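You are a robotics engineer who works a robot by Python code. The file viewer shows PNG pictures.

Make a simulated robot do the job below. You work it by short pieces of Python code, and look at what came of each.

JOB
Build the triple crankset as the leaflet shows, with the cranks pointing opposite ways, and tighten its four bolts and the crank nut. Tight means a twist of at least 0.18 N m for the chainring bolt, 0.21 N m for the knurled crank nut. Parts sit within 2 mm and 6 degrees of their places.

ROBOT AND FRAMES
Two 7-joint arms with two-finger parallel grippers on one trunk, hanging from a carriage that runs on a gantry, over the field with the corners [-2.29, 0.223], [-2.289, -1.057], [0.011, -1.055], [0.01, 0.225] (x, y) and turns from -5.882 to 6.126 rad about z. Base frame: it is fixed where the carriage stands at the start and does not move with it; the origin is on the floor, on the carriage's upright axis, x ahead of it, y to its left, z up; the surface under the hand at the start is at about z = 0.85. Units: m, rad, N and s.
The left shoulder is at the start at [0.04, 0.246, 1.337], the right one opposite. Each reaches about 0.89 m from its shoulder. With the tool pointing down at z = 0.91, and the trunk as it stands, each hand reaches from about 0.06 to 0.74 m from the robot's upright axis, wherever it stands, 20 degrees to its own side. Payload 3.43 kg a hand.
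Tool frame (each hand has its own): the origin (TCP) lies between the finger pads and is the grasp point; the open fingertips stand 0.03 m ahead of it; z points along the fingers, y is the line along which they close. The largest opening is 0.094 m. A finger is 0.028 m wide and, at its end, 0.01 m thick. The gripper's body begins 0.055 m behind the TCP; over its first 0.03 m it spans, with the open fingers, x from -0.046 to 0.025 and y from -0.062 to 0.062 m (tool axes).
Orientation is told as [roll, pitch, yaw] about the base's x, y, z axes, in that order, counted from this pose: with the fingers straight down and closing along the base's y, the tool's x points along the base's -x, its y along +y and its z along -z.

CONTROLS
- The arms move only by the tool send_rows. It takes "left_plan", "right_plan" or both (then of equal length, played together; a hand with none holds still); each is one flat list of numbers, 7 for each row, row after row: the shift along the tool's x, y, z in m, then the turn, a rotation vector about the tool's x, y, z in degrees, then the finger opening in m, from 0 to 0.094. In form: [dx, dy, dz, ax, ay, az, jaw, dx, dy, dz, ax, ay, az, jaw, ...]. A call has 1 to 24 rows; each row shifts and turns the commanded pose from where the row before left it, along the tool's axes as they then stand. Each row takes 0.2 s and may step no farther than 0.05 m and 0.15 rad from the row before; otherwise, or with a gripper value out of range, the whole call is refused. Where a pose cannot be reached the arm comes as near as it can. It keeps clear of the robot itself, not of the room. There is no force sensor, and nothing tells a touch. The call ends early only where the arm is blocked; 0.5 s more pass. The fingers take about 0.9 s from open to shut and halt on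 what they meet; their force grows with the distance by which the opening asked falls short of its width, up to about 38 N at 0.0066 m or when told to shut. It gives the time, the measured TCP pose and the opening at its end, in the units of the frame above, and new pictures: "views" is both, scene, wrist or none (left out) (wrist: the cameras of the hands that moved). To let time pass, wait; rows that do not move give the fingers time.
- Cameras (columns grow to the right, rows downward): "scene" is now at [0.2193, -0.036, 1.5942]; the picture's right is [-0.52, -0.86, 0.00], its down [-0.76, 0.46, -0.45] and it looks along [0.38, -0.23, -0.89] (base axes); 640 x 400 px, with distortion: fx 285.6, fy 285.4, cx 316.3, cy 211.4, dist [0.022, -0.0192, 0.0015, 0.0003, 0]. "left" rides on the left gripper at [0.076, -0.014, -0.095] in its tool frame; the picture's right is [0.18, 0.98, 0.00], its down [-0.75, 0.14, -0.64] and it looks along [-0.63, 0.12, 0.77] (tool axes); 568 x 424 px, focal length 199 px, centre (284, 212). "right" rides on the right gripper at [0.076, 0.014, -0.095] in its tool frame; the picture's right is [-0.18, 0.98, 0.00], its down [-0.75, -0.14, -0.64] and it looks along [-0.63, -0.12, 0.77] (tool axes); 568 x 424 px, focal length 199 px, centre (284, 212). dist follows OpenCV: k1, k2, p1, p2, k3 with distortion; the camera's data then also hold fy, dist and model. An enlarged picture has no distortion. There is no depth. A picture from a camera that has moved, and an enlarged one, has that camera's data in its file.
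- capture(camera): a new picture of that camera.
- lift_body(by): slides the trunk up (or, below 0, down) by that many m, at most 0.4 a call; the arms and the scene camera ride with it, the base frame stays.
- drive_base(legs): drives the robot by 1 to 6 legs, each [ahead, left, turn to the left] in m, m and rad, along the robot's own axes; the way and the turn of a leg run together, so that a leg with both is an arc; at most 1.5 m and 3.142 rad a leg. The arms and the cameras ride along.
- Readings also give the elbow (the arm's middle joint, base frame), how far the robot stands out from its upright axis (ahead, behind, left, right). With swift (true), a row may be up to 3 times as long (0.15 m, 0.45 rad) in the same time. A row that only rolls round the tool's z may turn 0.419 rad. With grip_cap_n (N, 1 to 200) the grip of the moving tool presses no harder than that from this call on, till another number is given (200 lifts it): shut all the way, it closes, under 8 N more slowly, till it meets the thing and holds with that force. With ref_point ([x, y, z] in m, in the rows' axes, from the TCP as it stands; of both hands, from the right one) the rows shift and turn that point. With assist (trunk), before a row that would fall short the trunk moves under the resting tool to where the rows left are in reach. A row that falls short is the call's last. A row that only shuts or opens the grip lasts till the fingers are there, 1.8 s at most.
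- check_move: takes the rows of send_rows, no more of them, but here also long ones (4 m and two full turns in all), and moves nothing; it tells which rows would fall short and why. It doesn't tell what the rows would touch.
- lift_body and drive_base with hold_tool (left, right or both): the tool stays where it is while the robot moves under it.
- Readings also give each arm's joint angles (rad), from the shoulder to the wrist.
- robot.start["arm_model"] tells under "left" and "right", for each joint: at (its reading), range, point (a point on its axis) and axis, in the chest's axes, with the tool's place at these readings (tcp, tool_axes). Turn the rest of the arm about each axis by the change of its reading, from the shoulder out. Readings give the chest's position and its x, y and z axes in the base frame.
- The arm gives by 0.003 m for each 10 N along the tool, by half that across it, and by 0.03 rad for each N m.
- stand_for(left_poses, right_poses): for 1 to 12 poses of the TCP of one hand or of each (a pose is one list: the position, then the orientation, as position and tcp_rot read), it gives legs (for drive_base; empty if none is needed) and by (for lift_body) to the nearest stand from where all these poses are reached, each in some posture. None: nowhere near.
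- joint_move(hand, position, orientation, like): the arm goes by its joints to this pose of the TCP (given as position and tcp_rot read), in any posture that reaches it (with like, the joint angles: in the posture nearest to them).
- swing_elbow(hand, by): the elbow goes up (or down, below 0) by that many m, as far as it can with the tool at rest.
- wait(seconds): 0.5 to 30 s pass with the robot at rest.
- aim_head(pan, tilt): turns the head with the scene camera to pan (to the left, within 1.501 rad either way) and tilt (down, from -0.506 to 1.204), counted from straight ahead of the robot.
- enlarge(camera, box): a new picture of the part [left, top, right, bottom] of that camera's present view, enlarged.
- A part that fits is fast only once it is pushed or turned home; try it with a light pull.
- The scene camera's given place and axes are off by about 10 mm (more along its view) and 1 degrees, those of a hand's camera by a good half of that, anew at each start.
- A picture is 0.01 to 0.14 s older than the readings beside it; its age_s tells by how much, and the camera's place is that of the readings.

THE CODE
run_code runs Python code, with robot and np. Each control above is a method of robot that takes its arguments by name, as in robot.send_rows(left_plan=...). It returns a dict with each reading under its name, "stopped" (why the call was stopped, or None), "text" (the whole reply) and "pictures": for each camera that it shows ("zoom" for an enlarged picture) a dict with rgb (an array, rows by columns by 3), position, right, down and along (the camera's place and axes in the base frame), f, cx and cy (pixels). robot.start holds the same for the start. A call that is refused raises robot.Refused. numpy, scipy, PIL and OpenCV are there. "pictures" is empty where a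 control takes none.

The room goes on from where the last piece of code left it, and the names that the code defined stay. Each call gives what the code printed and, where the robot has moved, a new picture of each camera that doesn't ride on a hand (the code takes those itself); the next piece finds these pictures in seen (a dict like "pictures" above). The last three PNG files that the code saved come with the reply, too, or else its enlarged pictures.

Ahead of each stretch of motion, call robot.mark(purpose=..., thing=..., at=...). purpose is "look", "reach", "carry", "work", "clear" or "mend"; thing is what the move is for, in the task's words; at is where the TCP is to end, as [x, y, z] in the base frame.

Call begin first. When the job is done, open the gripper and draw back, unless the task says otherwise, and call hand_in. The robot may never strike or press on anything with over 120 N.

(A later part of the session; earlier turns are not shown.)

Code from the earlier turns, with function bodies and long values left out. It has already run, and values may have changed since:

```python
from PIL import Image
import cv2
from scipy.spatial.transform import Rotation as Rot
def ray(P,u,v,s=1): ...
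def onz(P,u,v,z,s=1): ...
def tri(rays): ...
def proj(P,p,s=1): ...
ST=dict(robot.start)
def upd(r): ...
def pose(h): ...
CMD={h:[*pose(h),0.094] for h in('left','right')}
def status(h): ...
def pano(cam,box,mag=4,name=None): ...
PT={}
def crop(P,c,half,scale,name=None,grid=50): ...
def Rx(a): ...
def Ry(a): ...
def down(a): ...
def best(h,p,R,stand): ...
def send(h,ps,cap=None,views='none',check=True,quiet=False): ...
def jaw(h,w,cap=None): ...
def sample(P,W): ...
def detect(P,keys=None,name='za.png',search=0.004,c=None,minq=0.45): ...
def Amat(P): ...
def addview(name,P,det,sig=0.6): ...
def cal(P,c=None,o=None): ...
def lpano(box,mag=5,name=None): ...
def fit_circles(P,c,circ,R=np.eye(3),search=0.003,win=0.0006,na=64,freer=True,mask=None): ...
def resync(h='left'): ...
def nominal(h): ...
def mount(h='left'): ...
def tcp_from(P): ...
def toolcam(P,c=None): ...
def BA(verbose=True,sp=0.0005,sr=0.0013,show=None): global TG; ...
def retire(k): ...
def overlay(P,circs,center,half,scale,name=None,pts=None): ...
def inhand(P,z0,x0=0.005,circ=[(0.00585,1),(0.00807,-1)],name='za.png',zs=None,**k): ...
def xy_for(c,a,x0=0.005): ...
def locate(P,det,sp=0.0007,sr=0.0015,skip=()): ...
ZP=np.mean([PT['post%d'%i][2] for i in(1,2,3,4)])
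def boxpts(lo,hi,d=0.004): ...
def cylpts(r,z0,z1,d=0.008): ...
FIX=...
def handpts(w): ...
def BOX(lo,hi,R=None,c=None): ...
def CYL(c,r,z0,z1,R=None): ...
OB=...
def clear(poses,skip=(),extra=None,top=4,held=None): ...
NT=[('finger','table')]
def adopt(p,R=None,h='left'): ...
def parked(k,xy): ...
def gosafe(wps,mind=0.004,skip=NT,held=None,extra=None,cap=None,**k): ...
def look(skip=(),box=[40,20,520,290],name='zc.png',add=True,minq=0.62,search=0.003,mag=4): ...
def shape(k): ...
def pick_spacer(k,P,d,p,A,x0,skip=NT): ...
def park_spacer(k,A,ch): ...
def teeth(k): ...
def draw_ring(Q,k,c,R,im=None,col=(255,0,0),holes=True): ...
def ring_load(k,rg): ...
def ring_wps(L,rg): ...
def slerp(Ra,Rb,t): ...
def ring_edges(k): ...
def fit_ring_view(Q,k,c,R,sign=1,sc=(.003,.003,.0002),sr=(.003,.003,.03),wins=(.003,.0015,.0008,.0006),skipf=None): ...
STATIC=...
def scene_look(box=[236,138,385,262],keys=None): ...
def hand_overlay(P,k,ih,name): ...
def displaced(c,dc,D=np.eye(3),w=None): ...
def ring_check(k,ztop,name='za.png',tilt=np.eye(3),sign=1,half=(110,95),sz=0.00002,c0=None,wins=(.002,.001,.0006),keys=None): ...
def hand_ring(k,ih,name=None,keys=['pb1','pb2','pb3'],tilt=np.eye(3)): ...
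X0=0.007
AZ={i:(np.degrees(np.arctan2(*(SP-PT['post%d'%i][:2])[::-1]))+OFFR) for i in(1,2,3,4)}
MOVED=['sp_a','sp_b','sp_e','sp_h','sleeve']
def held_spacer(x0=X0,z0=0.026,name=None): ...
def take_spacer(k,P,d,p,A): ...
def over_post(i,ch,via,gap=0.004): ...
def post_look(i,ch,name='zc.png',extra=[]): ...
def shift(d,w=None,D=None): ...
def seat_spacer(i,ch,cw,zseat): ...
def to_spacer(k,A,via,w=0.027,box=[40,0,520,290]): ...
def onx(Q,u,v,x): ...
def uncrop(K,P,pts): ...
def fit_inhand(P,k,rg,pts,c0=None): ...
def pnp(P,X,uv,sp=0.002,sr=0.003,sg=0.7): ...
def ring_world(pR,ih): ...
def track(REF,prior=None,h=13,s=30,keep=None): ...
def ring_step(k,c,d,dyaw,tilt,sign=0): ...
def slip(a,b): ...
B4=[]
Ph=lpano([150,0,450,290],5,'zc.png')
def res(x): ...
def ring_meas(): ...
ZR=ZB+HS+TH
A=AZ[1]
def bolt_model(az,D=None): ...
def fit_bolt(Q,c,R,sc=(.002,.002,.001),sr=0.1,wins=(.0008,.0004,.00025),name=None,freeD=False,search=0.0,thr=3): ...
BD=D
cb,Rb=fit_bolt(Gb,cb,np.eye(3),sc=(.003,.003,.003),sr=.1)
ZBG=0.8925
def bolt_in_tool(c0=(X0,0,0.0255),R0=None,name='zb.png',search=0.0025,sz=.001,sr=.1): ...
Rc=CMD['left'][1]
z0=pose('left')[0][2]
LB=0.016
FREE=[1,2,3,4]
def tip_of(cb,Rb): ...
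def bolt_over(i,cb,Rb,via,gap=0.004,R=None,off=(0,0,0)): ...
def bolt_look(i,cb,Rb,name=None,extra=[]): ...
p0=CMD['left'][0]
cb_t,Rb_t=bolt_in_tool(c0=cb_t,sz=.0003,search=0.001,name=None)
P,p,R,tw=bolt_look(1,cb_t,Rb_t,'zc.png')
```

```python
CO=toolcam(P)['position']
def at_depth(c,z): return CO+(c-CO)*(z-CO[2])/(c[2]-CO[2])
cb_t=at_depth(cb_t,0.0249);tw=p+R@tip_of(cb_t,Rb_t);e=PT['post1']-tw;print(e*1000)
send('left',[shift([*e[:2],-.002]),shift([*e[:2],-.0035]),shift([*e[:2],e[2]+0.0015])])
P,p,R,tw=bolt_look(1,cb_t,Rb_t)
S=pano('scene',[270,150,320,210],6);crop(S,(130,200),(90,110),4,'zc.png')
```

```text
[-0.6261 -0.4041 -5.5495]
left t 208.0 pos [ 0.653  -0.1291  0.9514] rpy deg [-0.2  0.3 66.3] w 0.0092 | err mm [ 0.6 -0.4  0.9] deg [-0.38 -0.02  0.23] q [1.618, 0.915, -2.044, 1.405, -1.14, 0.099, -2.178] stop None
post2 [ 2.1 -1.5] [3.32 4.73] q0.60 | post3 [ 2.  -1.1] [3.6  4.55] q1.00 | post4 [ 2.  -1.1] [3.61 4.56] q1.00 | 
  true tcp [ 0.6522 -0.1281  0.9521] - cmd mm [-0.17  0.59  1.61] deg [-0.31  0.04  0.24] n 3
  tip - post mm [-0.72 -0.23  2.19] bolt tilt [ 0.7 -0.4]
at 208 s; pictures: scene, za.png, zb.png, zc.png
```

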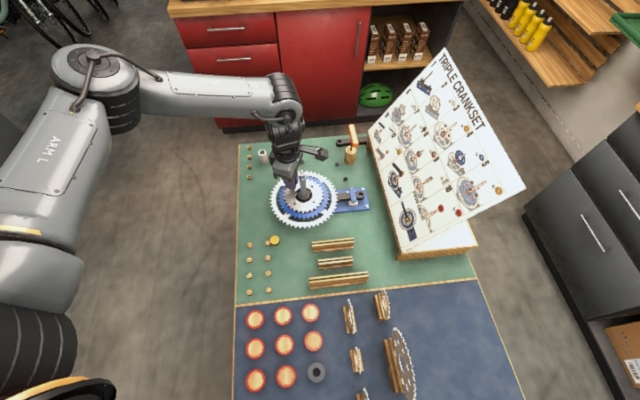

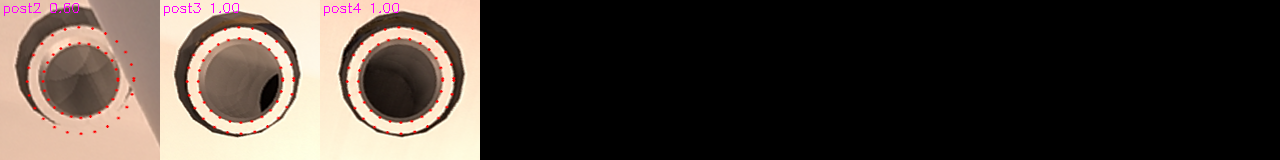

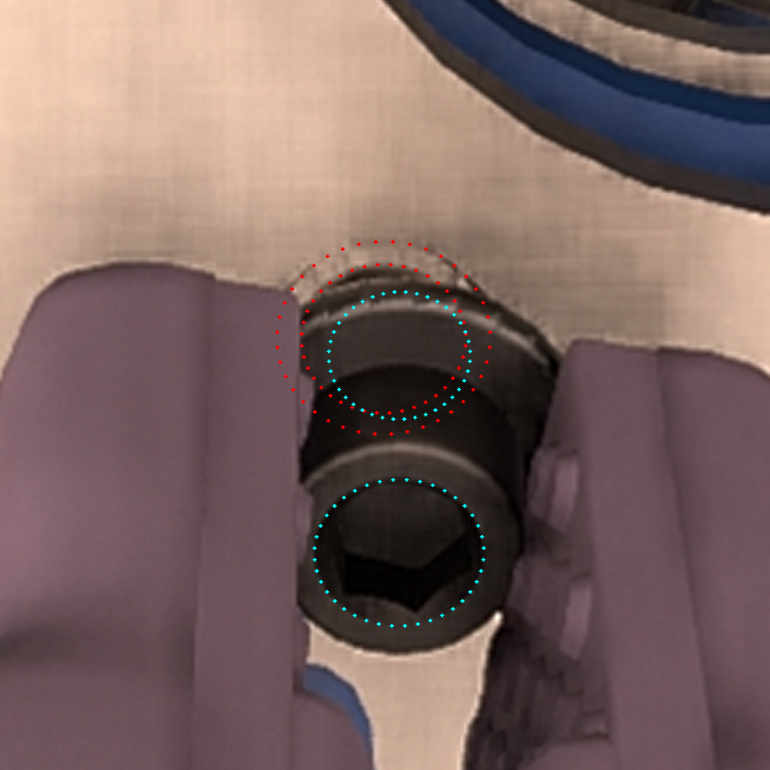

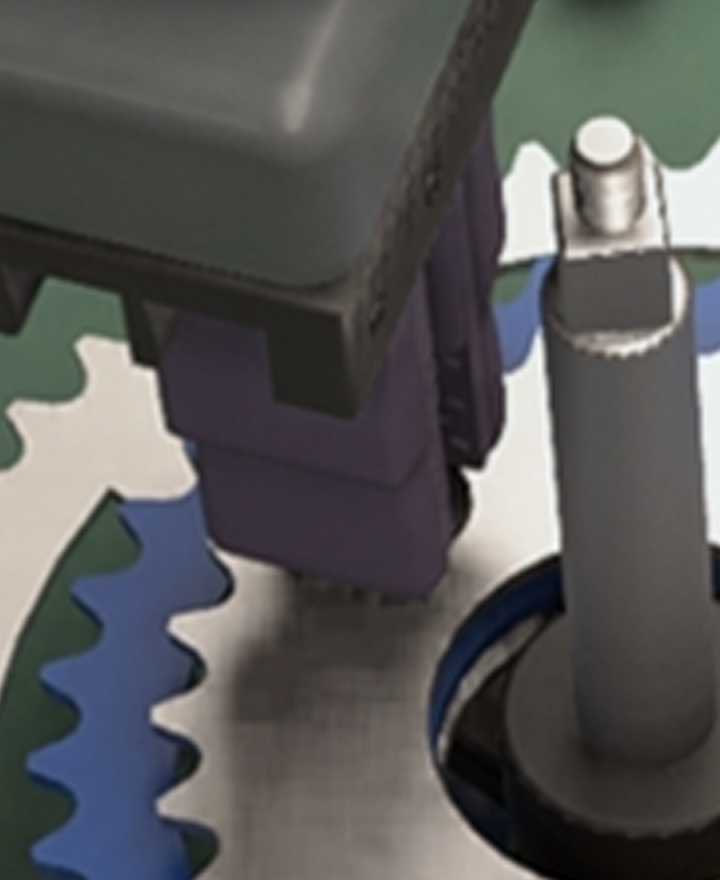

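```python
def bolt_state(i,name='zc.png'):
    c2,R2=bolt_in_tool(c0=cb_t,R0=Rb_t,sz=.0003,search=0.0012,name=name);c2=at_depth(c2,cb_t[2])
    print('  moved in hand mm',((c2-cb_t)*1000).round(2),'deg',np.degrees(R2[:2,2]-Rb_t[:2,2]).round(1))
    return bolt_look(i,c2,R2)
e=PT['post1']-tw
send('left',[shift([*e[:2]*.8,-.001]),shift([*e[:2]*.8,-.0024]),shift([*e[:2]*.8,-.0037])])
P,p,R,tw=bolt_state(1)
```

```text
left t 208.9 pos [ 0.655  -0.127   0.9478] rpy deg [-0.2  0.3 66.3] w 0.0092 | err mm [2.1 1.5 1. ] deg [-0.38 -0.02  0.23] q [1.611, 0.909, -2.046, 1.396, -1.133, 0.101, -2.183] stop None
  bolt top [ 0.0063 -0.0002  0.0241] tilt deg [ 0.4 -1.4] inliers 82/118 
  moved in hand mm [0.01 0.01 0.  ] deg [-0.  -0.5]
post2 [ 0.9 -1.6] [3.28 4.68] q0.49 | post3 [ 0.8 -1.1] [3.6  4.55] q1.00 | post4 [ 0.8 -1.1] [3.61 4.56] q1.00 | 
  true tcp [ 0.6533 -0.1279  0.9485] - cmd mm [0.31 0.59 1.73] deg [-0.36  0.06  0.25] n 3
  tip - post mm [ 0.18 -0.03 -1.38] bolt tilt [ 1.2 -0.6]
at 209 s; pictures: scene, zc.png, za.png, zb.png
```

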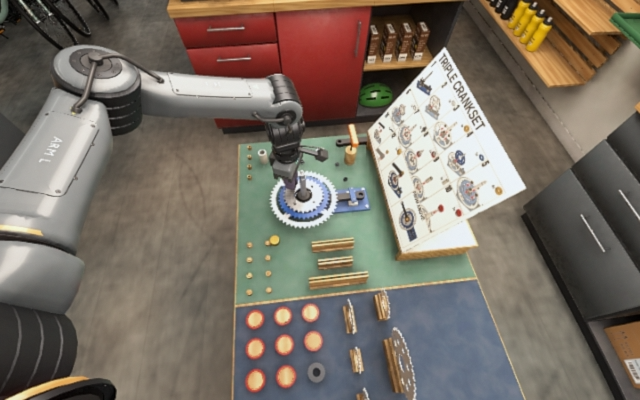

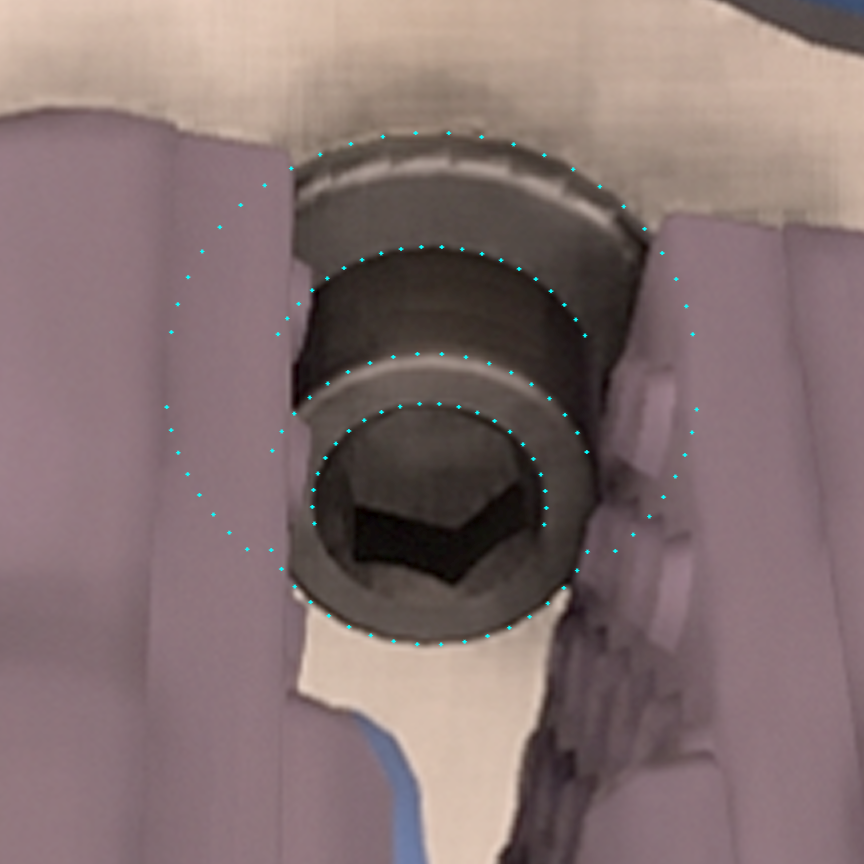

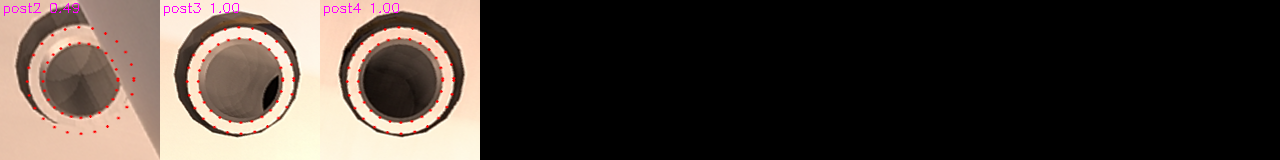

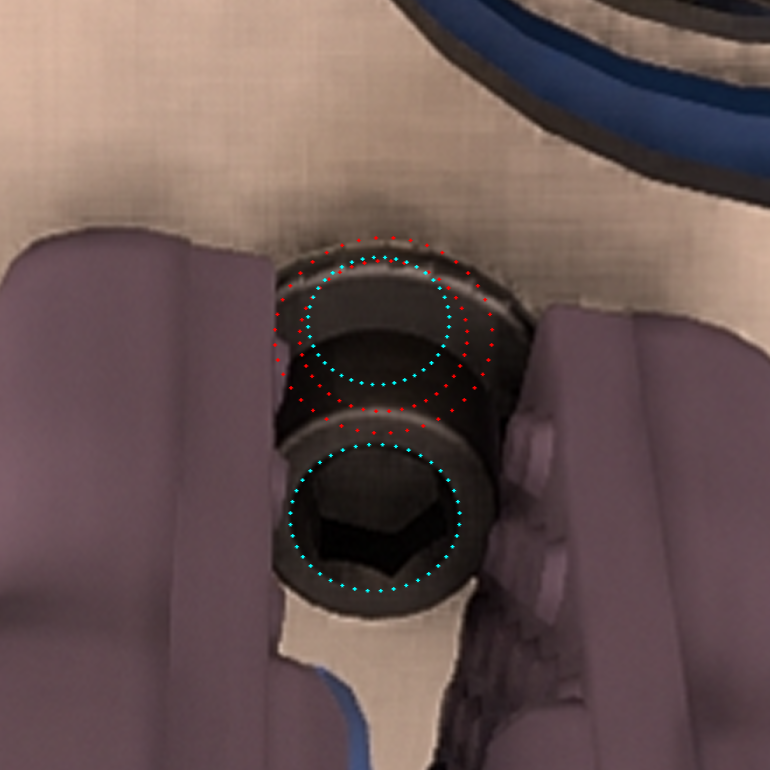

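```python
send('left',[shift([0,0,-.0015]),shift([0,0,-.003])])
P,p,R,tw=bolt_state(1)
```

```text
left t 210.5 pos [ 0.6542 -0.1269  0.9425] rpy deg [ 0.1  0.3 66.3] w 0.0092 | err mm [ 1.3  1.6 -1.3] deg [-0.27  0.24  0.23] q [1.614, 0.904, -2.061, 1.393, -1.122, 0.108, -2.18] stop None
  bolt top [ 0.005  -0.0001  0.0237] tilt deg [0.6 0.4] inliers 76/118 
  moved in hand mm [-1.54  0.14  0.  ] deg [0.1 1.3]
post2 [ 1.7 -2. ] [3.24 4.73] q0.59 | post3 [ 1.6 -1.1] [3.57 4.51] q1.00 | post4 [ 1.1 -1. ] [3.58 4.52] q0.98 | 
  true tcp [ 0.6526 -0.1281  0.9438] - cmd mm [-0.37  0.37 -0.  ] deg [-0.33  0.18  0.22] n 3
  tip - post mm [ 0.39  1.08 -6.12] bolt tilt [-0.4 -0. ]
at 210 s; pictures: scene, zc.png, za.png, zb.png
```

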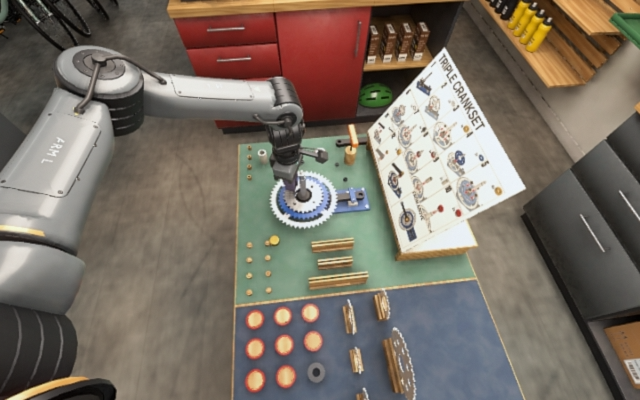

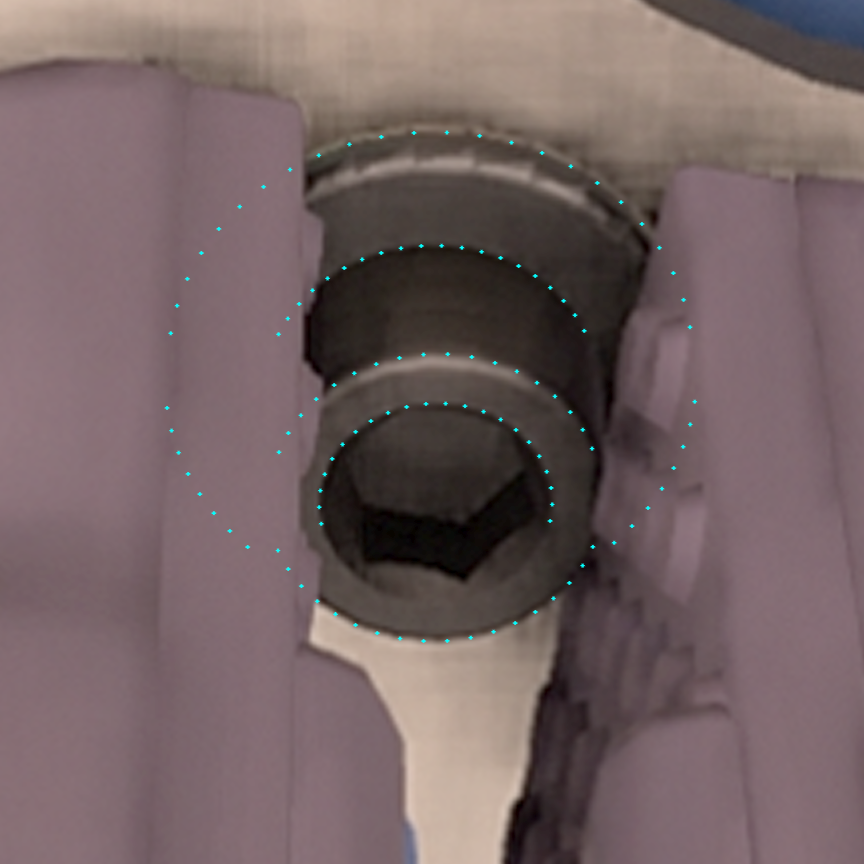

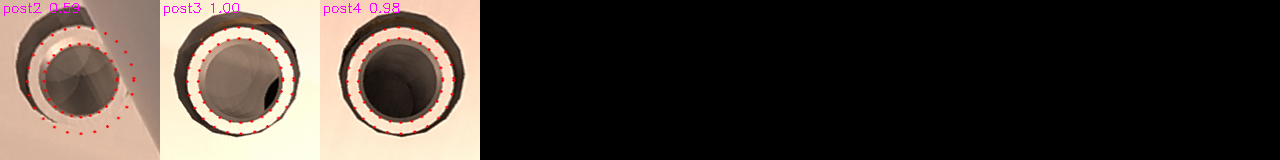

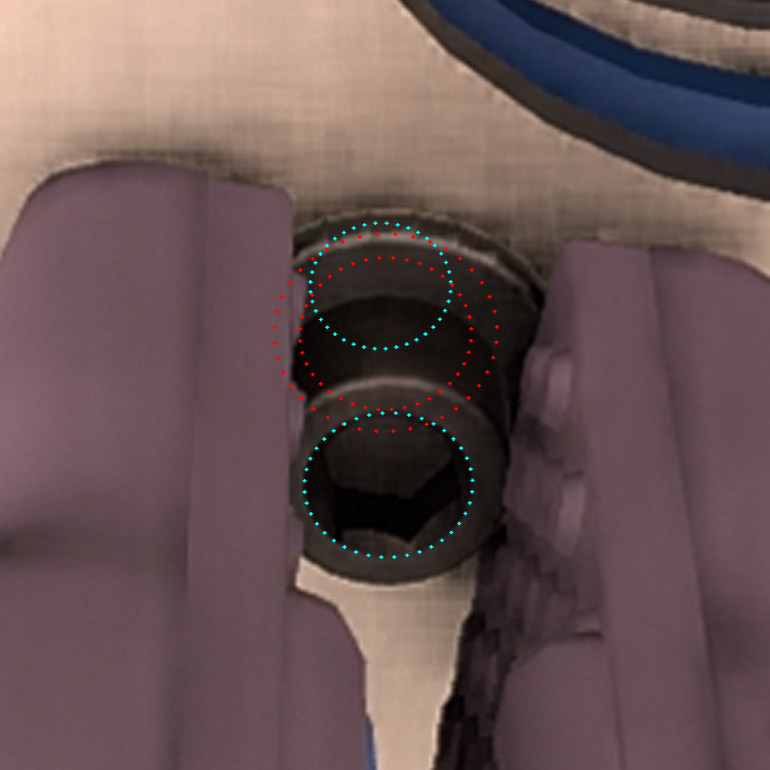

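```python
robot.mark(purpose='clear',thing='chainring bolt',at=[*CMD['left'][0][:2].tolist(),0.99])
jaw('left',0.022);FREE.remove(1)
def on_axis(Q,c,xy):
    o=Q['position'];v=c-o;t=((np.array(xy)-o[:2])@v[:2])/(v[:2]@v[:2]);return o+t*v
def bolt_in_post(i,z0=0.921,name='zb.png',P=None):
    if P is None:
        P=lpano([130,0,430,215],5);d=detect(P,keys=['post%d'%j for j in FREE if j!=i],name=None,search=0.003,minq=0.45);p,R=locate(P,d,sp=0.0012,sr=0.002)
    else: p=None
    Q=cal(P);xy=PT['post%d'%i][:2]
    c,Rb=fit_bolt(Q,np.r_[xy,z0],np.eye(3),sc=(.002,.002,1e-5),sr=.05,search=0.002,name=name);c=on_axis(Q,c,xy)
    print('  head top z %.4f'%c[2],'off axis mm',((c[:2]-xy)*1000).round(2));return P,p,c
P,p,c=bolt_in_post(1);adopt(p);BT={1:c[2]}
def rect_top(Q,c,half=0.006,n=480,R=np.eye(3)):
    g=np.linspace(-half,half,n);U,V=np.meshgrid(g,-g);im=sample(Q,c+U[...,None]*R[:,0]+V[...,None]*R[:,1]);return np.clip(255*(np.clip(im,0,255)/np.percentile(im,90))**0.8*0.8,0,255).astype(np.uint8)
Image.fromarray(rect_top(cal(P),c)).save('za.png')
```

```text
left t 211.3 pos [ 0.6549 -0.1286  0.9448] rpy deg [-0.2  0.2 66.3] w 0.0219 | err mm [ 2.  -0.1  1. ] deg [-0.25 -0.14  0.23] q [1.616, 0.906, -2.061, 1.395, -1.122, 0.105, -2.18] stop None
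post2 [ 0.8 -1.4] [3.3  4.67] q0.48 | post3 [ 0.9 -1.1] [3.61 4.56] q0.98 | post4 [ 1.  -0.9] [3.62 4.57] q0.98 | 
  true tcp [ 0.6537 -0.1282  0.9448] - cmd mm [0.77 0.25 1.07] deg [-0.3  -0.06  0.16] n 3
  bolt top [ 0.6505 -0.1334  0.921 ] tilt deg [-0.3 -0. ] inliers 106/118 
  head top z 0.9207 off axis mm [ 0.1  -0.02]
at 211 s; pictures: scene, zb.png, za.png
```

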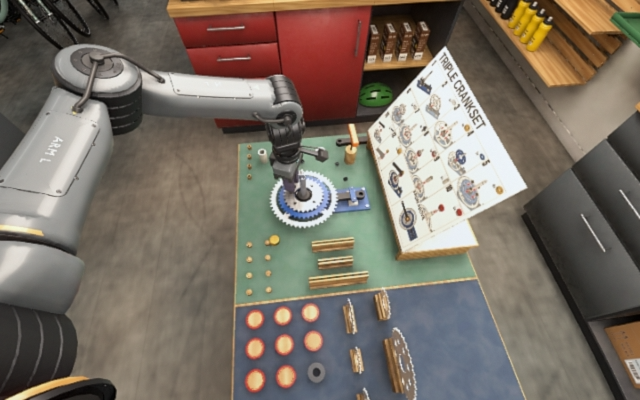

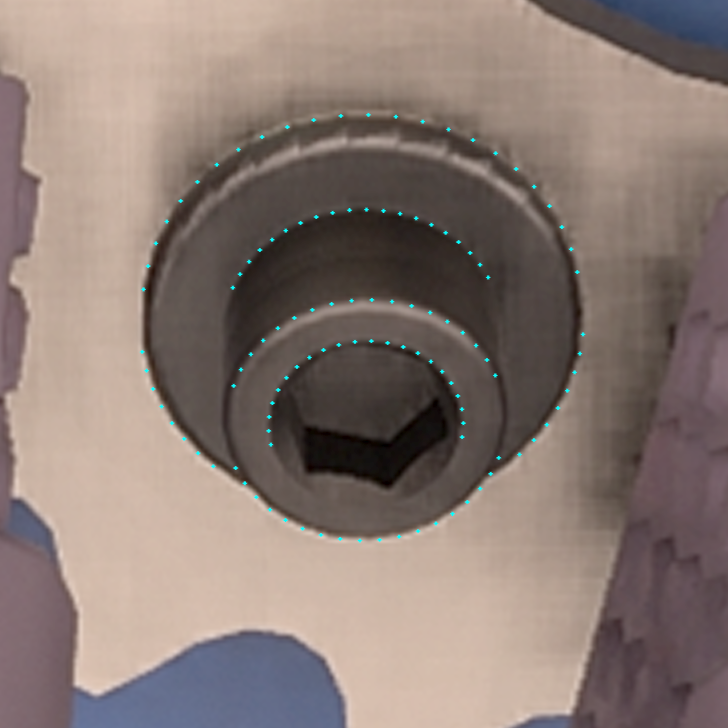

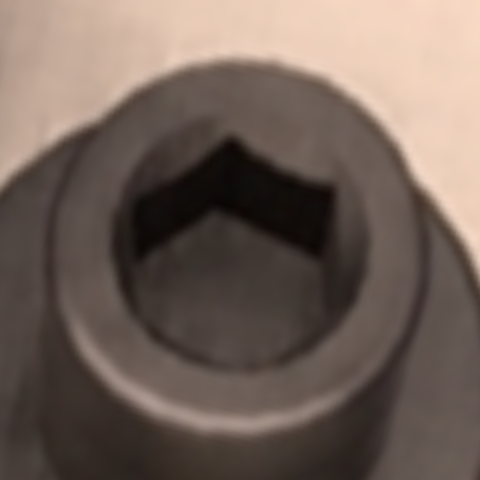

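```python
def Rfrom(n):
    n=np.array(n,float)/np.linalg.norm(n);ax=np.cross([0,0,1.],n);s=np.linalg.norm(ax)
    return np.eye(3) if s<1e-9 else Rot.from_rotvec(ax/s*np.arctan2(s,n[2])).as_matrix()
Q4=B4[0];S,Qs=scene_look()
# socket centre in both pictures
u4=np.array([268,335])/2.5
Ks=crop(Qs,proj(Qs,PT['bolt4']),30,12,'za.png')
o,dv=ray(Q4,*u4)[:2];print(o,dv)
for z in(.861,.863,.865): print(z,onz(Q4,*u4,z),proj(Ks,onz(Q4,*u4,z)))
Qp=cal(Ph);Kp=crop(Qp,(520,190),50,8,'zb.png')
for z in(.861,.863,.865): print(z,proj(Kp,onz(Q4,*u4,z)))
for st in ([0.01,-0.22,1.336,-50],[0.01,-0.30,1.336,-50],[0.01,-0.34,1.336,-52],[0.01,-0.34,1.25,-52]):
    out=[]
    for nm,pp,RR in [('p%d'%i,np.r_[xy_for(PT['post%d'%i],AZ[i],X0),0.945],down(AZ[i])) for i in(2,3,4)]+[('key',[.779,-.325,.99],down(0)),('turn',[.6,-.16,1.05],down(0)),('cupA',[.814,-.232,.885],down(90)),('sleeve',[.812,-.042,.9],down(0)),('crank',[.855,-.35,.883],down(90)),('crank2',[.624,-.05,1.03],down(90)),('nut',[.513,-.066,.883],down(90))]:
        m,q=best('left',pp,RR,st);out.append('%s %.2f q4 %.2f q7 %.1f'%(nm,m,q[3],q[6]))
    print(st,' | '.join(out))
```

```text
scene off [ 0.   0.5  0.3 -0.2  0.   0.1]
  marks {'pb4': 0.1, 'spin': 0.1, 't1': 0.1, 't2': 0.0, 't3': 0.0, 't4': 0.2, 'crhole': 0.1}
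[ 0.5262 -0.2535  0.992 ] [ 0.7746 -0.2103 -0.5964]
0.861 [ 0.6964 -0.2997  0.861 ] [386.2678 365.2248]
0.863 [ 0.6938 -0.299   0.863 ] [384.1819 387.7003]
0.865 [ 0.6912 -0.2983  0.865 ] [382.0818 410.3286]
0.861 [480.6541 533.8485]
0.863 [534.2965 662.2396]
0.865 [587.4119 789.3691]
[0.01, -0.22, 1.336, -50] p2 0.49 q4 1.99 q7 -0.7 | p3 0.26 q4 1.91 q7 0.9 | p4 0.25 q4 1.68 q7 2.3 | key 0.29 q4 0.88 q7 -0.5 | turn 0.40 q4 2.08 q7 -0.2 | cupA 0.52 q4 0.69 q7 -0.6 | sleeve 0.44 q4 0.79 q7 -1.0 | crank -0.34 q4 0.11 q7 -1.2 | crank2 0.51 q4 2.01 q7 1.1 | nut 0.40 q4 2.11 q7 1.1
[0.01, -0.3, 1.336, -50] p2 0.50 q4 2.02 q7 -0.8 | p3 0.42 q4 1.98 q7 0.8 | p4 0.29 q4 1.73 q7 2.2 | key 0.26 q4 1.07 q7 -0.6 | turn 0.40 q4 2.11 q7 -0.3 | cupA 0.46 q4 0.70 q7 -0.5 | sleeve 0.48 q4 0.69 q7 -2.5 | crank -0.04 q4 0.23 q7 -1.3 | crank2 0.39 q4 1.97 q7 1.0 | nut 0.44 q4 2.07 q7 0.9
[0.01, -0.34, 1.336, -52] p2 0.50 q4 2.02 q7 -0.9 | p3 0.49 q4 2.02 q7 0.8 | p4 0.65 q4 1.79 q7 2.2 | key 0.23 q4 1.15 q7 -0.7 | turn 0.39 q4 2.12 q7 -0.4 | cupA 0.43 q4 0.76 q7 0.6 | sleeve 0.53 q4 0.63 q7 -1.2 | crank 0.48 q4 0.51 q7 -1.6 | crank2 0.35 q4 1.87 q7 0.7 | nut 0.48 q4 2.03 q7 0.8
[0.01, -0.34, 1.25, -52] p2 0.38 q4 2.12 q7 -0.9 | p3 0.38 q4 2.14 q7 0.8 | p4 0.55 q4 1.90 q7 2.3 | key 0.06 q4 1.20 q7 -0.7 | turn 0.30 q4 2.15 q7 -0.5 | cupA 0.22 q4 0.93 q7 0.6 | sleeve 0.43 q4 0.95 q7 -1.0 | crank 0.42 q4 0.56 q7 -0.6 | crank2 0.30 q4 1.93 q7 0.7 | nut 0.33 q4 2.18 q7 0.8
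at 211 s; pictures: za.png, zb.png
```

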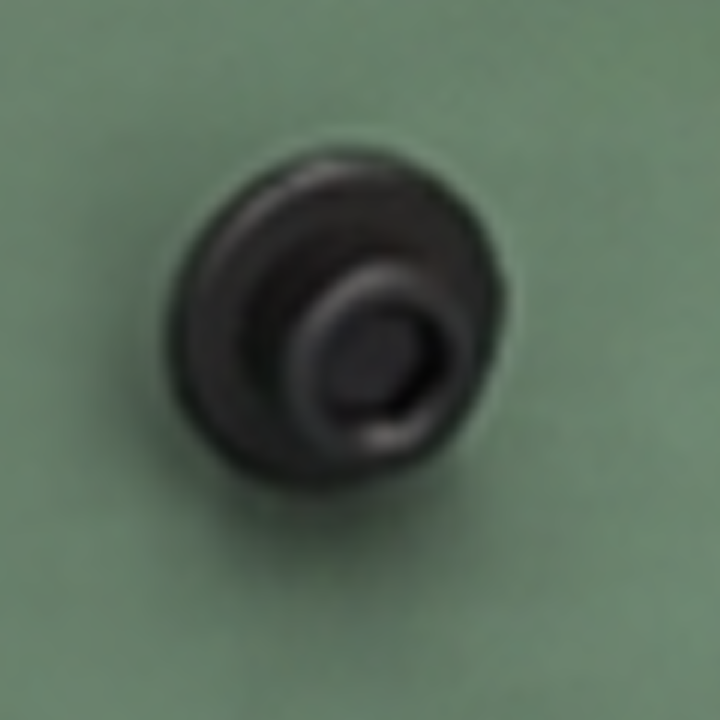

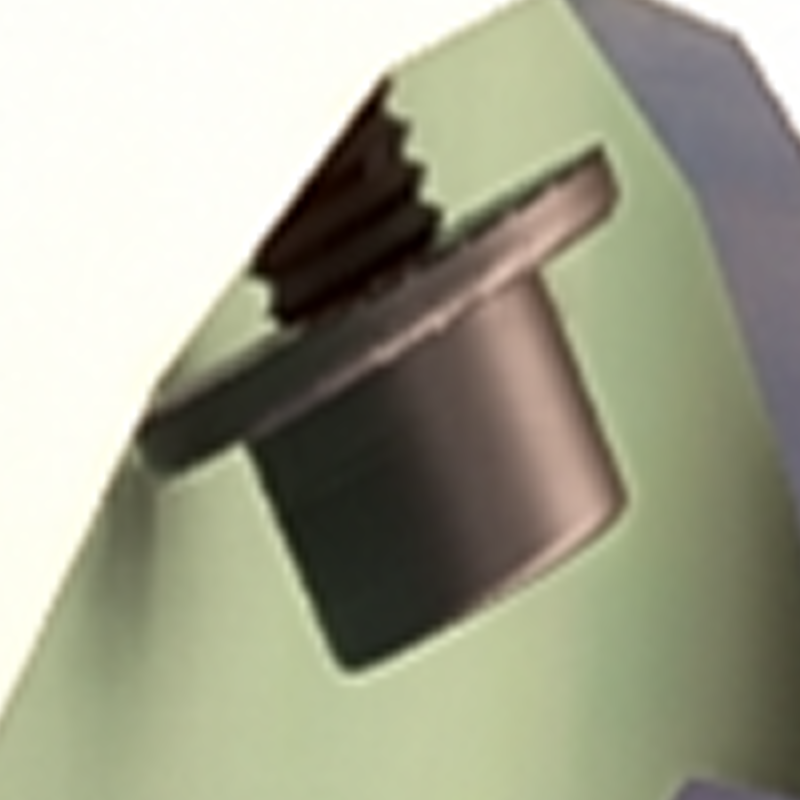

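```python
def nvec(tilt,az): t,a=np.radians([tilt,az]);return np.array([np.sin(t)*np.cos(a),np.sin(t)*np.sin(a),np.cos(t)])
top4=tri([ray(Q4,*u4),ray(Qs,*uncrop(Ks,Qs,[(383,372)])[0]),ray(Qp,*uncrop(Kp,Qp,[(486,588)])[0])]);print(top4)
fl4=tri([ray(Qs,*uncrop(Ks,Qs,[(336,318)])[0]),ray(Qp,*uncrop(Kp,Qp,[(384,322)])[0]),ray(Q4,335/2.5,297/2.5)]);print(fl4)
n=top4[0]-fl4[0];print(np.linalg.norm(n),np.degrees(np.arccos(n[2]/np.linalg.norm(n))),np.degrees(np.arctan2(n[1],n[0])))
c4,R4=fit_bolt(Q4,top4[0],Rfrom(n),sc=(.0003,.0003,.0003),sr=.05,name='za.png',wins=(.0005,.0003,.0002))
n4=R4[:,2];print(np.degrees(np.arccos(n4[2])),np.degrees(np.arctan2(n4[1],n4[0])))
print({k:(v.min(0),v.max(0)) for k,v in FIX.items()})
for k in('plate','key','holder','clamp','easel','board','crankL'): print(k,[c.cell_contents for c in OB[k].__closure__])
```

```text
(array([ 0.6954, -0.2994,  0.8616]), [0.0002, 0.0002, 0.0003])
(array([ 0.7008, -0.2982,  0.8584]), [0.0002, 0.0004, 0.0003])
0.006365619118432927 60.31719151834753 -167.94908528918185
  bolt top [ 0.6954 -0.2995  0.8617] tilt deg [-47.7  -8.8] inliers 74/118 
57.88956639469858 -169.53888441805373
{'body': (array([-0.026, -0.048, -0.112]), array([ 0.026,  0.048, -0.057])), 'bump': (array([-0.047, -0.028, -0.112]), array([-0.025,  0.028, -0.055])), 'wrist': (array([-0.0559, -0.056 , -0.25  ]), array([ 0.056 ,  0.0559, -0.118 ])), 'cam': (array([ 0.0613, -0.0348, -0.1292]), array([ 0.1103,  0.0028, -0.0846])), 'bracket': (array([ 0.028, -0.023, -0.136]), array([ 0.082,  0.005, -0.102]))}
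plate [None, None, array([ 0.6627, -0.1161,  0.8585]), array([ 0.5847, -0.3541,  0.851 ])]
key [None, None, array([ 0.826, -0.316,  0.976]), array([ 0.732, -0.336,  0.9  ])]
holder [None, array([ 0.7786, -0.3249,  0.9059]), 0.018, 0.851, 0.906]
clamp [None, None, array([ 0.6497, -0.294 ,  0.891 ]), array([ 0.5977, -0.316 ,  0.851 ])]
easel [None, None, array([ 0.837, -0.387,  0.927]), array([ 0.41 , -0.6  ,  0.851])]
board [array([[ 1.   ,  0.   ,  0.   ],
       [ 0.   , -0.5  ,  0.866],
       [ 0.   ,  0.866,  0.5  ]]), array([ 0.   , -0.389,  0.926]), array([0.837, 0.305, 0.   ]), array([ 0.41,  0.  , -0.02])]
crankL [None, None, array([ 0.869, -0.29 ,  0.867]), array([ 0.841, -0.492,  0.851])]
at 211 s; pictures: za.png
```

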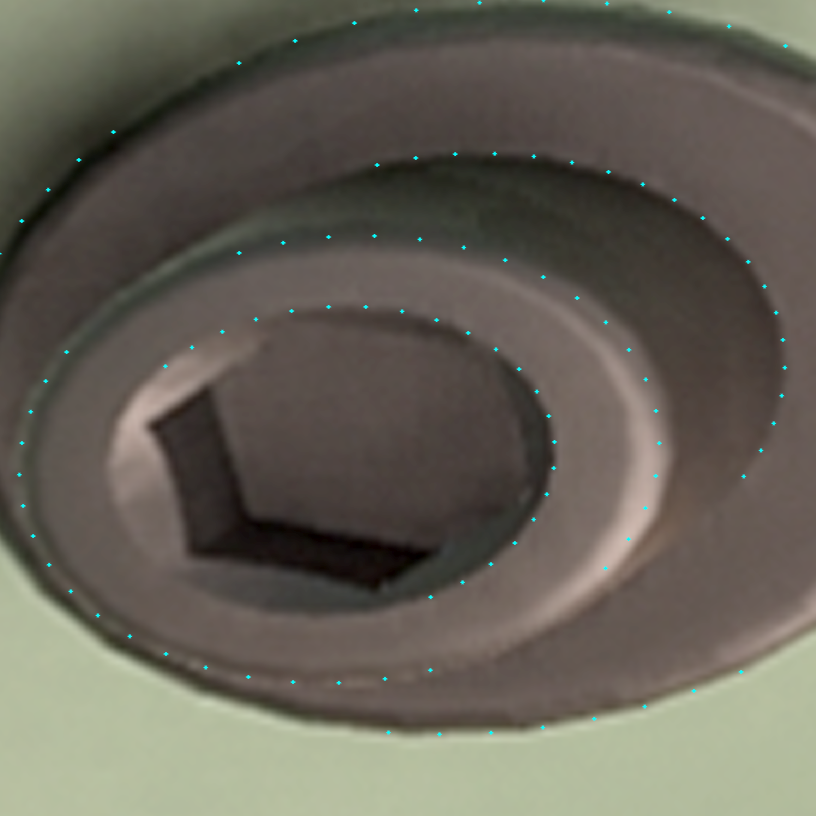

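```python
G=lpano([232,130,326,200],6,'zb.png');Qt=toolcam(G)
im=Qt['rgb'].copy();w=ST['left_width']
for sy in(-1,1):
    for X in [(.014,sy*w/2,z) for z in np.arange(0,.0301,.002)]+[(x,sy*w/2,.03) for x in np.arange(-.014,.0141,.002)]+[(.014,sy*(w/2+y),.03) for y in np.arange(0,.011,.002)]:
        cv2.circle(im,tuple((proj(Qt,np.array(X))*16).round().astype(int)),14,(0,255,255),-1,cv2.LINE_AA,4)
Image.fromarray(cv2.resize(im,None,fx=2.5,fy=2.5,interpolation=cv2.INTER_CUBIC)).save('zb.png')
def lean(a,t):
    """tool down with the camera side toward azimuth a; t>0 leans the hand over to its camera side"""
    return down(a)@Ry(-t)
print(lean(0,30)[:,2])
c4=np.array([0.6954,-0.2995,0.8617]);n4=nvec(59.3,-168.7);a4=11.3;TH4=4
al=np.radians(59.3-TH4);nt=np.array([-np.sin(al),0,-np.cos(al)]);vt=np.array([-np.cos(al),0,np.sin(al)])
ct=np.array([.014,-.0002,.03])+.00506*nt-.0015*vt;print(ct)
Rp=lean(a4,-TH4);print(Rp@nt,n4);pp=c4-Rp@ct
clear([(pp,Rp,.024)],['bolt4'],top=8)
st=[0.01,-0.34,1.336,-52];print(best('left',pp,Rp,st))
for az in(90,110,135,160,180):
    Ri=lean(az,59.3-TH4);pi_=np.r_[PT['post2'][:2],0.921]-Ri@ct;print(az,(Ri@nt).round(3),best('left',pi_,Ri,st),end='');clear([(pi_,Ri,.02)],[],top=3)
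```

```text
[-0.5   -0.    -0.866]
[ 0.0107 -0.0002  0.0259]
[-0.8432 -0.1685  0.5105] [-0.8432 -0.1685  0.5105]
  clearance mm: finger/plate 4.1@0, finger/table 4.9@0, finger/clamp 17.0@0, body/key 19.3@0, finger/bigseat 25.2@0, finger/crankR 26.5@0, cam/key 28.9@0, finger/key 30.4@0
(np.float64(0.46337758162786624), array([ 1.3473,  1.3545, -1.9021,  1.5643, -1.0027, -0.1116, -0.2619]))
90 [-0.  0.  1.] (np.float64(0.29843964390303923), array([-0.1369,  1.7222, -1.5998,  1.4674,  1.1676,  0.6529,  1.4223]))  clearance mm: finger/spindle 2.2@0, finger/smallseat 6.4@0, finger/post2 8.5@0
110 [-0.  0.  1.] (np.float64(0.25027355630013326), array([-0.1626,  1.7554, -1.6629,  1.672 ,  1.2158,  0.3021,  1.4618]))  clearance mm: finger/smallseat 6.4@0, finger/spindle 8.4@0, finger/post2 8.5@0
135 [-0.  0.  1.] (np.float64(0.250933138397597), array([-0.901 ,  0.1847,  1.0938,  1.9611, -0.8905,  0.0256,  0.6019]))  clearance mm: finger/smallseat 6.4@0, finger/post2 8.5@0, finger/spacer2 9.5@0
160 [-0. -0.  1.] (np.float64(0.20301230432652684), array([-0.9489,  0.0407,  0.9009,  2.1711, -0.442 , -0.3286,  0.7463]))  clearance mm: finger/smallseat 6.4@0, finger/spindle 8.4@0, finger/post2 8.5@0
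180 [-0.  0.  1.] (np.float64(0.10663310931919945), array([-1.0453,  0.1935,  0.5473,  2.2585,  0.2275, -0.6499,  0.763 ]))  clearance mm: finger/spindle 2.4@0, finger/smallseat 6.4@0, finger/post2 8.5@0
at 211 s; pictures: zb.png
```

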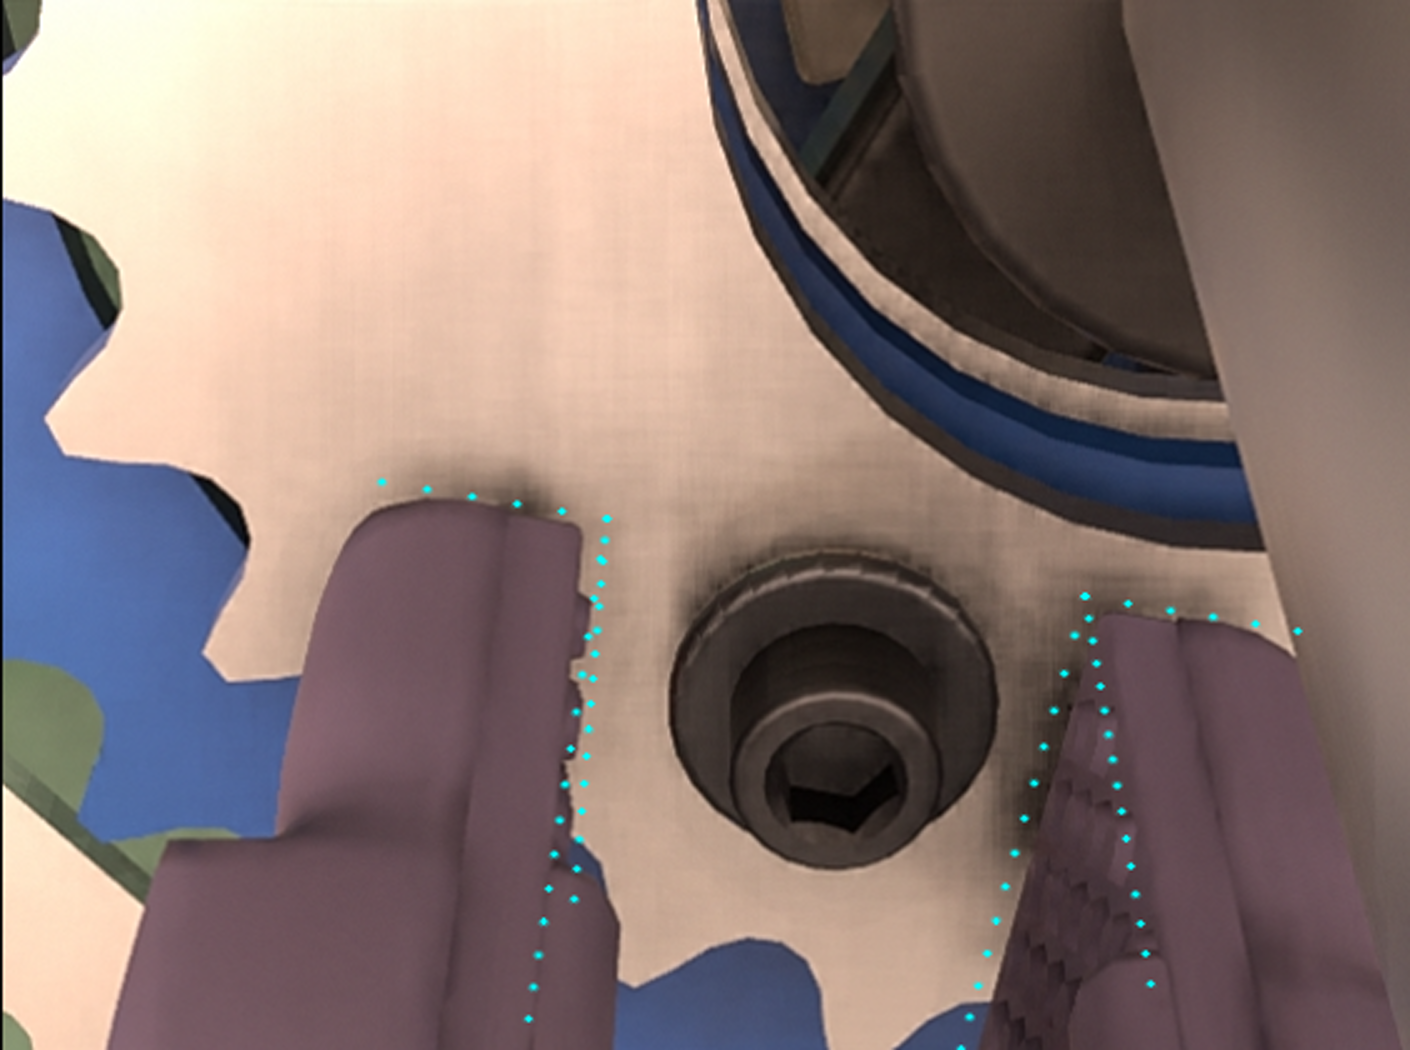

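```python
OB['b1']=CYL(PT['post1'],.008,ZR,0.921)
p0,Rc,_=CMD['left']
robot.mark(purpose='reach',thing='chainring bolt',at=pp.tolist())
gosafe([(np.r_[p0[:2],0.985],Rc,.022),([0.685,-0.15,1.0],down(-90),.024),([0.69,-0.23,1.0],down(-20),.024),([0.688,-0.27,0.985],down(a4),.024)],blend=0.018,skip=NT+[('finger','b1'),('finger','post1'),('finger','smallseat')])
x,y,h=ST['robot x, y, heading'];dpsi=np.radians(-55)-h;D=np.array([0.004-x,-0.36-y]);hm=h+dpsi/2
leg=[float(D@[np.cos(hm),np.sin(hm)]),float(D@[-np.sin(hm),np.cos(hm)]),float(dpsi)];print(leg)
pre=pose('left')
r=upd(robot.drive_base(legs=[leg],hold_tool='left'));print(r['text'])
r=upd(robot.aim_head(pan=1.40,tilt=0.92));print(pose('left')[0]-pre[0]);status('left')
```

```text
clearance mm: body/spindle 6.8@0, body/thread 11.3@1, finger/spindle 12.4@5, finger/hub 15.6@0
left t 215.7 pos [ 0.6895 -0.2695  0.9856] rpy deg [   0.1   -0.2 -168.5] w 0.0242 | err mm [1.5 0.5 0.6] deg [-0.1   0.21  0.19] q [1.543, 0.356, -2.018, 0.555, -1.292, 0.374, -0.244] stop None
[0.28877344421392137, -0.21702612265999047, -0.09493108859688126]
time: 223.5
left_position: [0.6895, -0.2759, 0.9856]
left_tcp_rot: [0.0, 0.0, -2.945]
left_width: 0.0242
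left_joint angles: [1.623, 1.651, -1.869, 1.655, -1.325, -0.024, -0.41]
left_elbow: [0.5113, -0.0641, 1.3213]
right_position: [-0.1015, -0.7886, 1.2101]
right_tcp_rot: [0.001, 0.0, -0.965]
right_width: 0.094
right_joint angles: [-0.216, 1.983, 0.648, 2.505, -1.459, 0.559, 2.716]
right_elbow: [-0.3915, -0.7536, 1.4767]
trunk travel left (down, up): [-0.645, 0.136]
robot x, y, heading: [0.0015, -0.3631, -0.966]
stands out: [0.372, 0.094, 0.715, 0.626]
chest position: [0.0024, -0.3642, 1.3324]
chest axes: [[0.5689, -0.8224, 0.0], [0.8224, 0.5689, 0.0], [0.0, 0.0, 1.0]]
head pan, tilt: [0.752, 1.051]
[ 0.     -0.0063  0.    ]
left t 224.9 pos [ 0.6895 -0.2758  0.9856] rpy deg [   0.     0.  -168.7] w 0.0242 | err mm [ 1.5 -5.8  0.6] deg [ 0.    0.   -0.04] q [1.623, 1.651, -1.869, 1.655, -1.325, -0.024, -0.41] stop None
at 225 s; pictures: scene
```

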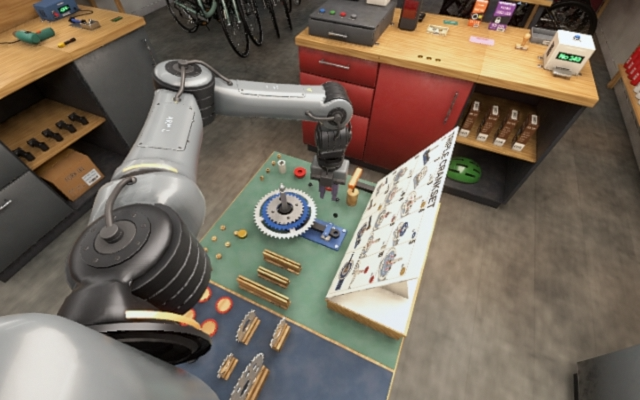

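```python
STAND=[0.002,-0.3637,1.3324,np.degrees(-0.966)]
CMD['right'][0],CMD['right'][1]=pose('right');CMD['left'][0]=pose('left')[0].copy()
P,d,p,R=look(box=[40,0,520,290],skip=MOVED,add=False,minq=0.65,search=0.005)
S=pano('scene',[245,145,385,262],6,'zb.png');print(STATIC)
ds=detect(S,keys=[k for k in STATIC if k in PT]+['post2','post3','post4'],name='za.png',search=0.008,minq=0.6);locate(S,ds,sp=0.004,sr=0.006);Qs=cal(S)
print({k:float(np.linalg.norm(proj(Qs,PT[k])-uv).round(1)) for k,uv in ds.items()},Qs['position'])
```

```text
post4 [ 2.4 -1.1] [3.57 4.53] q0.70 | keyh [ 2.1 -0.2] [17.85] q0.91 | 
  true tcp [ 0.6875 -0.2764  0.9855] - cmd mm [-1.95 -0.62 -0.09] deg [-0.03 -0.06 -0.08] n 2
['pb1', 'pb2', 'pb3', 'pb4', 'hole', 'spin', 't1', 't2', 't3', 't4', 'keyh', 'crhole', 'cupA', 'cupB', 'post1', 'post2', 'post3', 'post4', 'sp_c', 'sp_d', 'sp_f']
pb3 [-0.3 -1.5] [4.81] q0.80 | pb4 [-0.3 -1.5] [4.81] q0.89 | hole [-0.5 -1.4] [6.84] q1.00 | spin [-0.3 -1.7] [2.92] q1.00 | t1 [-0.1 -1.6] [3.32 5.91] q0.97 | t2 [-0.2 -1.7] [3.3  5.93] q0.99 | t3 [-0.3 -1.6] [3.31 5.92] q0.93 | t4 [-0.1 -1.6] [3.4  5.88] q0.99 | keyh [-0.3 -1.4] [17.86] q0.83 | cupB [-0.2 -1.7] [8.55] q1.00 | post2 [-0.4 -1.7] [3.16 4.8 ] q0.71 | post3 [-0.3 -1.7] [3.2  4.76] q0.71 | post4 [-0.2 -1.6] [3.17 4.78] q0.72 | post2 [-0.4 -1.7] [3.16 4.8 ] q0.71 | post3 [-0.3 -1.7] [3.2  4.76] q0.71 | post4 [-0.2 -1.6] [3.17 4.78] q0.72 | 
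  scene off [ 0.4  1.5  0.6 -0.2  0.4  0.3]
{'pb3': 0.1, 'pb4': 0.0, 'hole': 0.3, 'spin': 0.2, 't1': 0.1, 't2': 0.1, 't3': 0.1, 't4': 0.2, 'keyh': 0.2, 'cupB': 0.1, 'post2': 0.3, 'post3': 0.1, 'post4': 0.1} [ 0.1786 -0.4736  1.6057]
at 225 s; pictures: zc.png, zb.png, za.png
```

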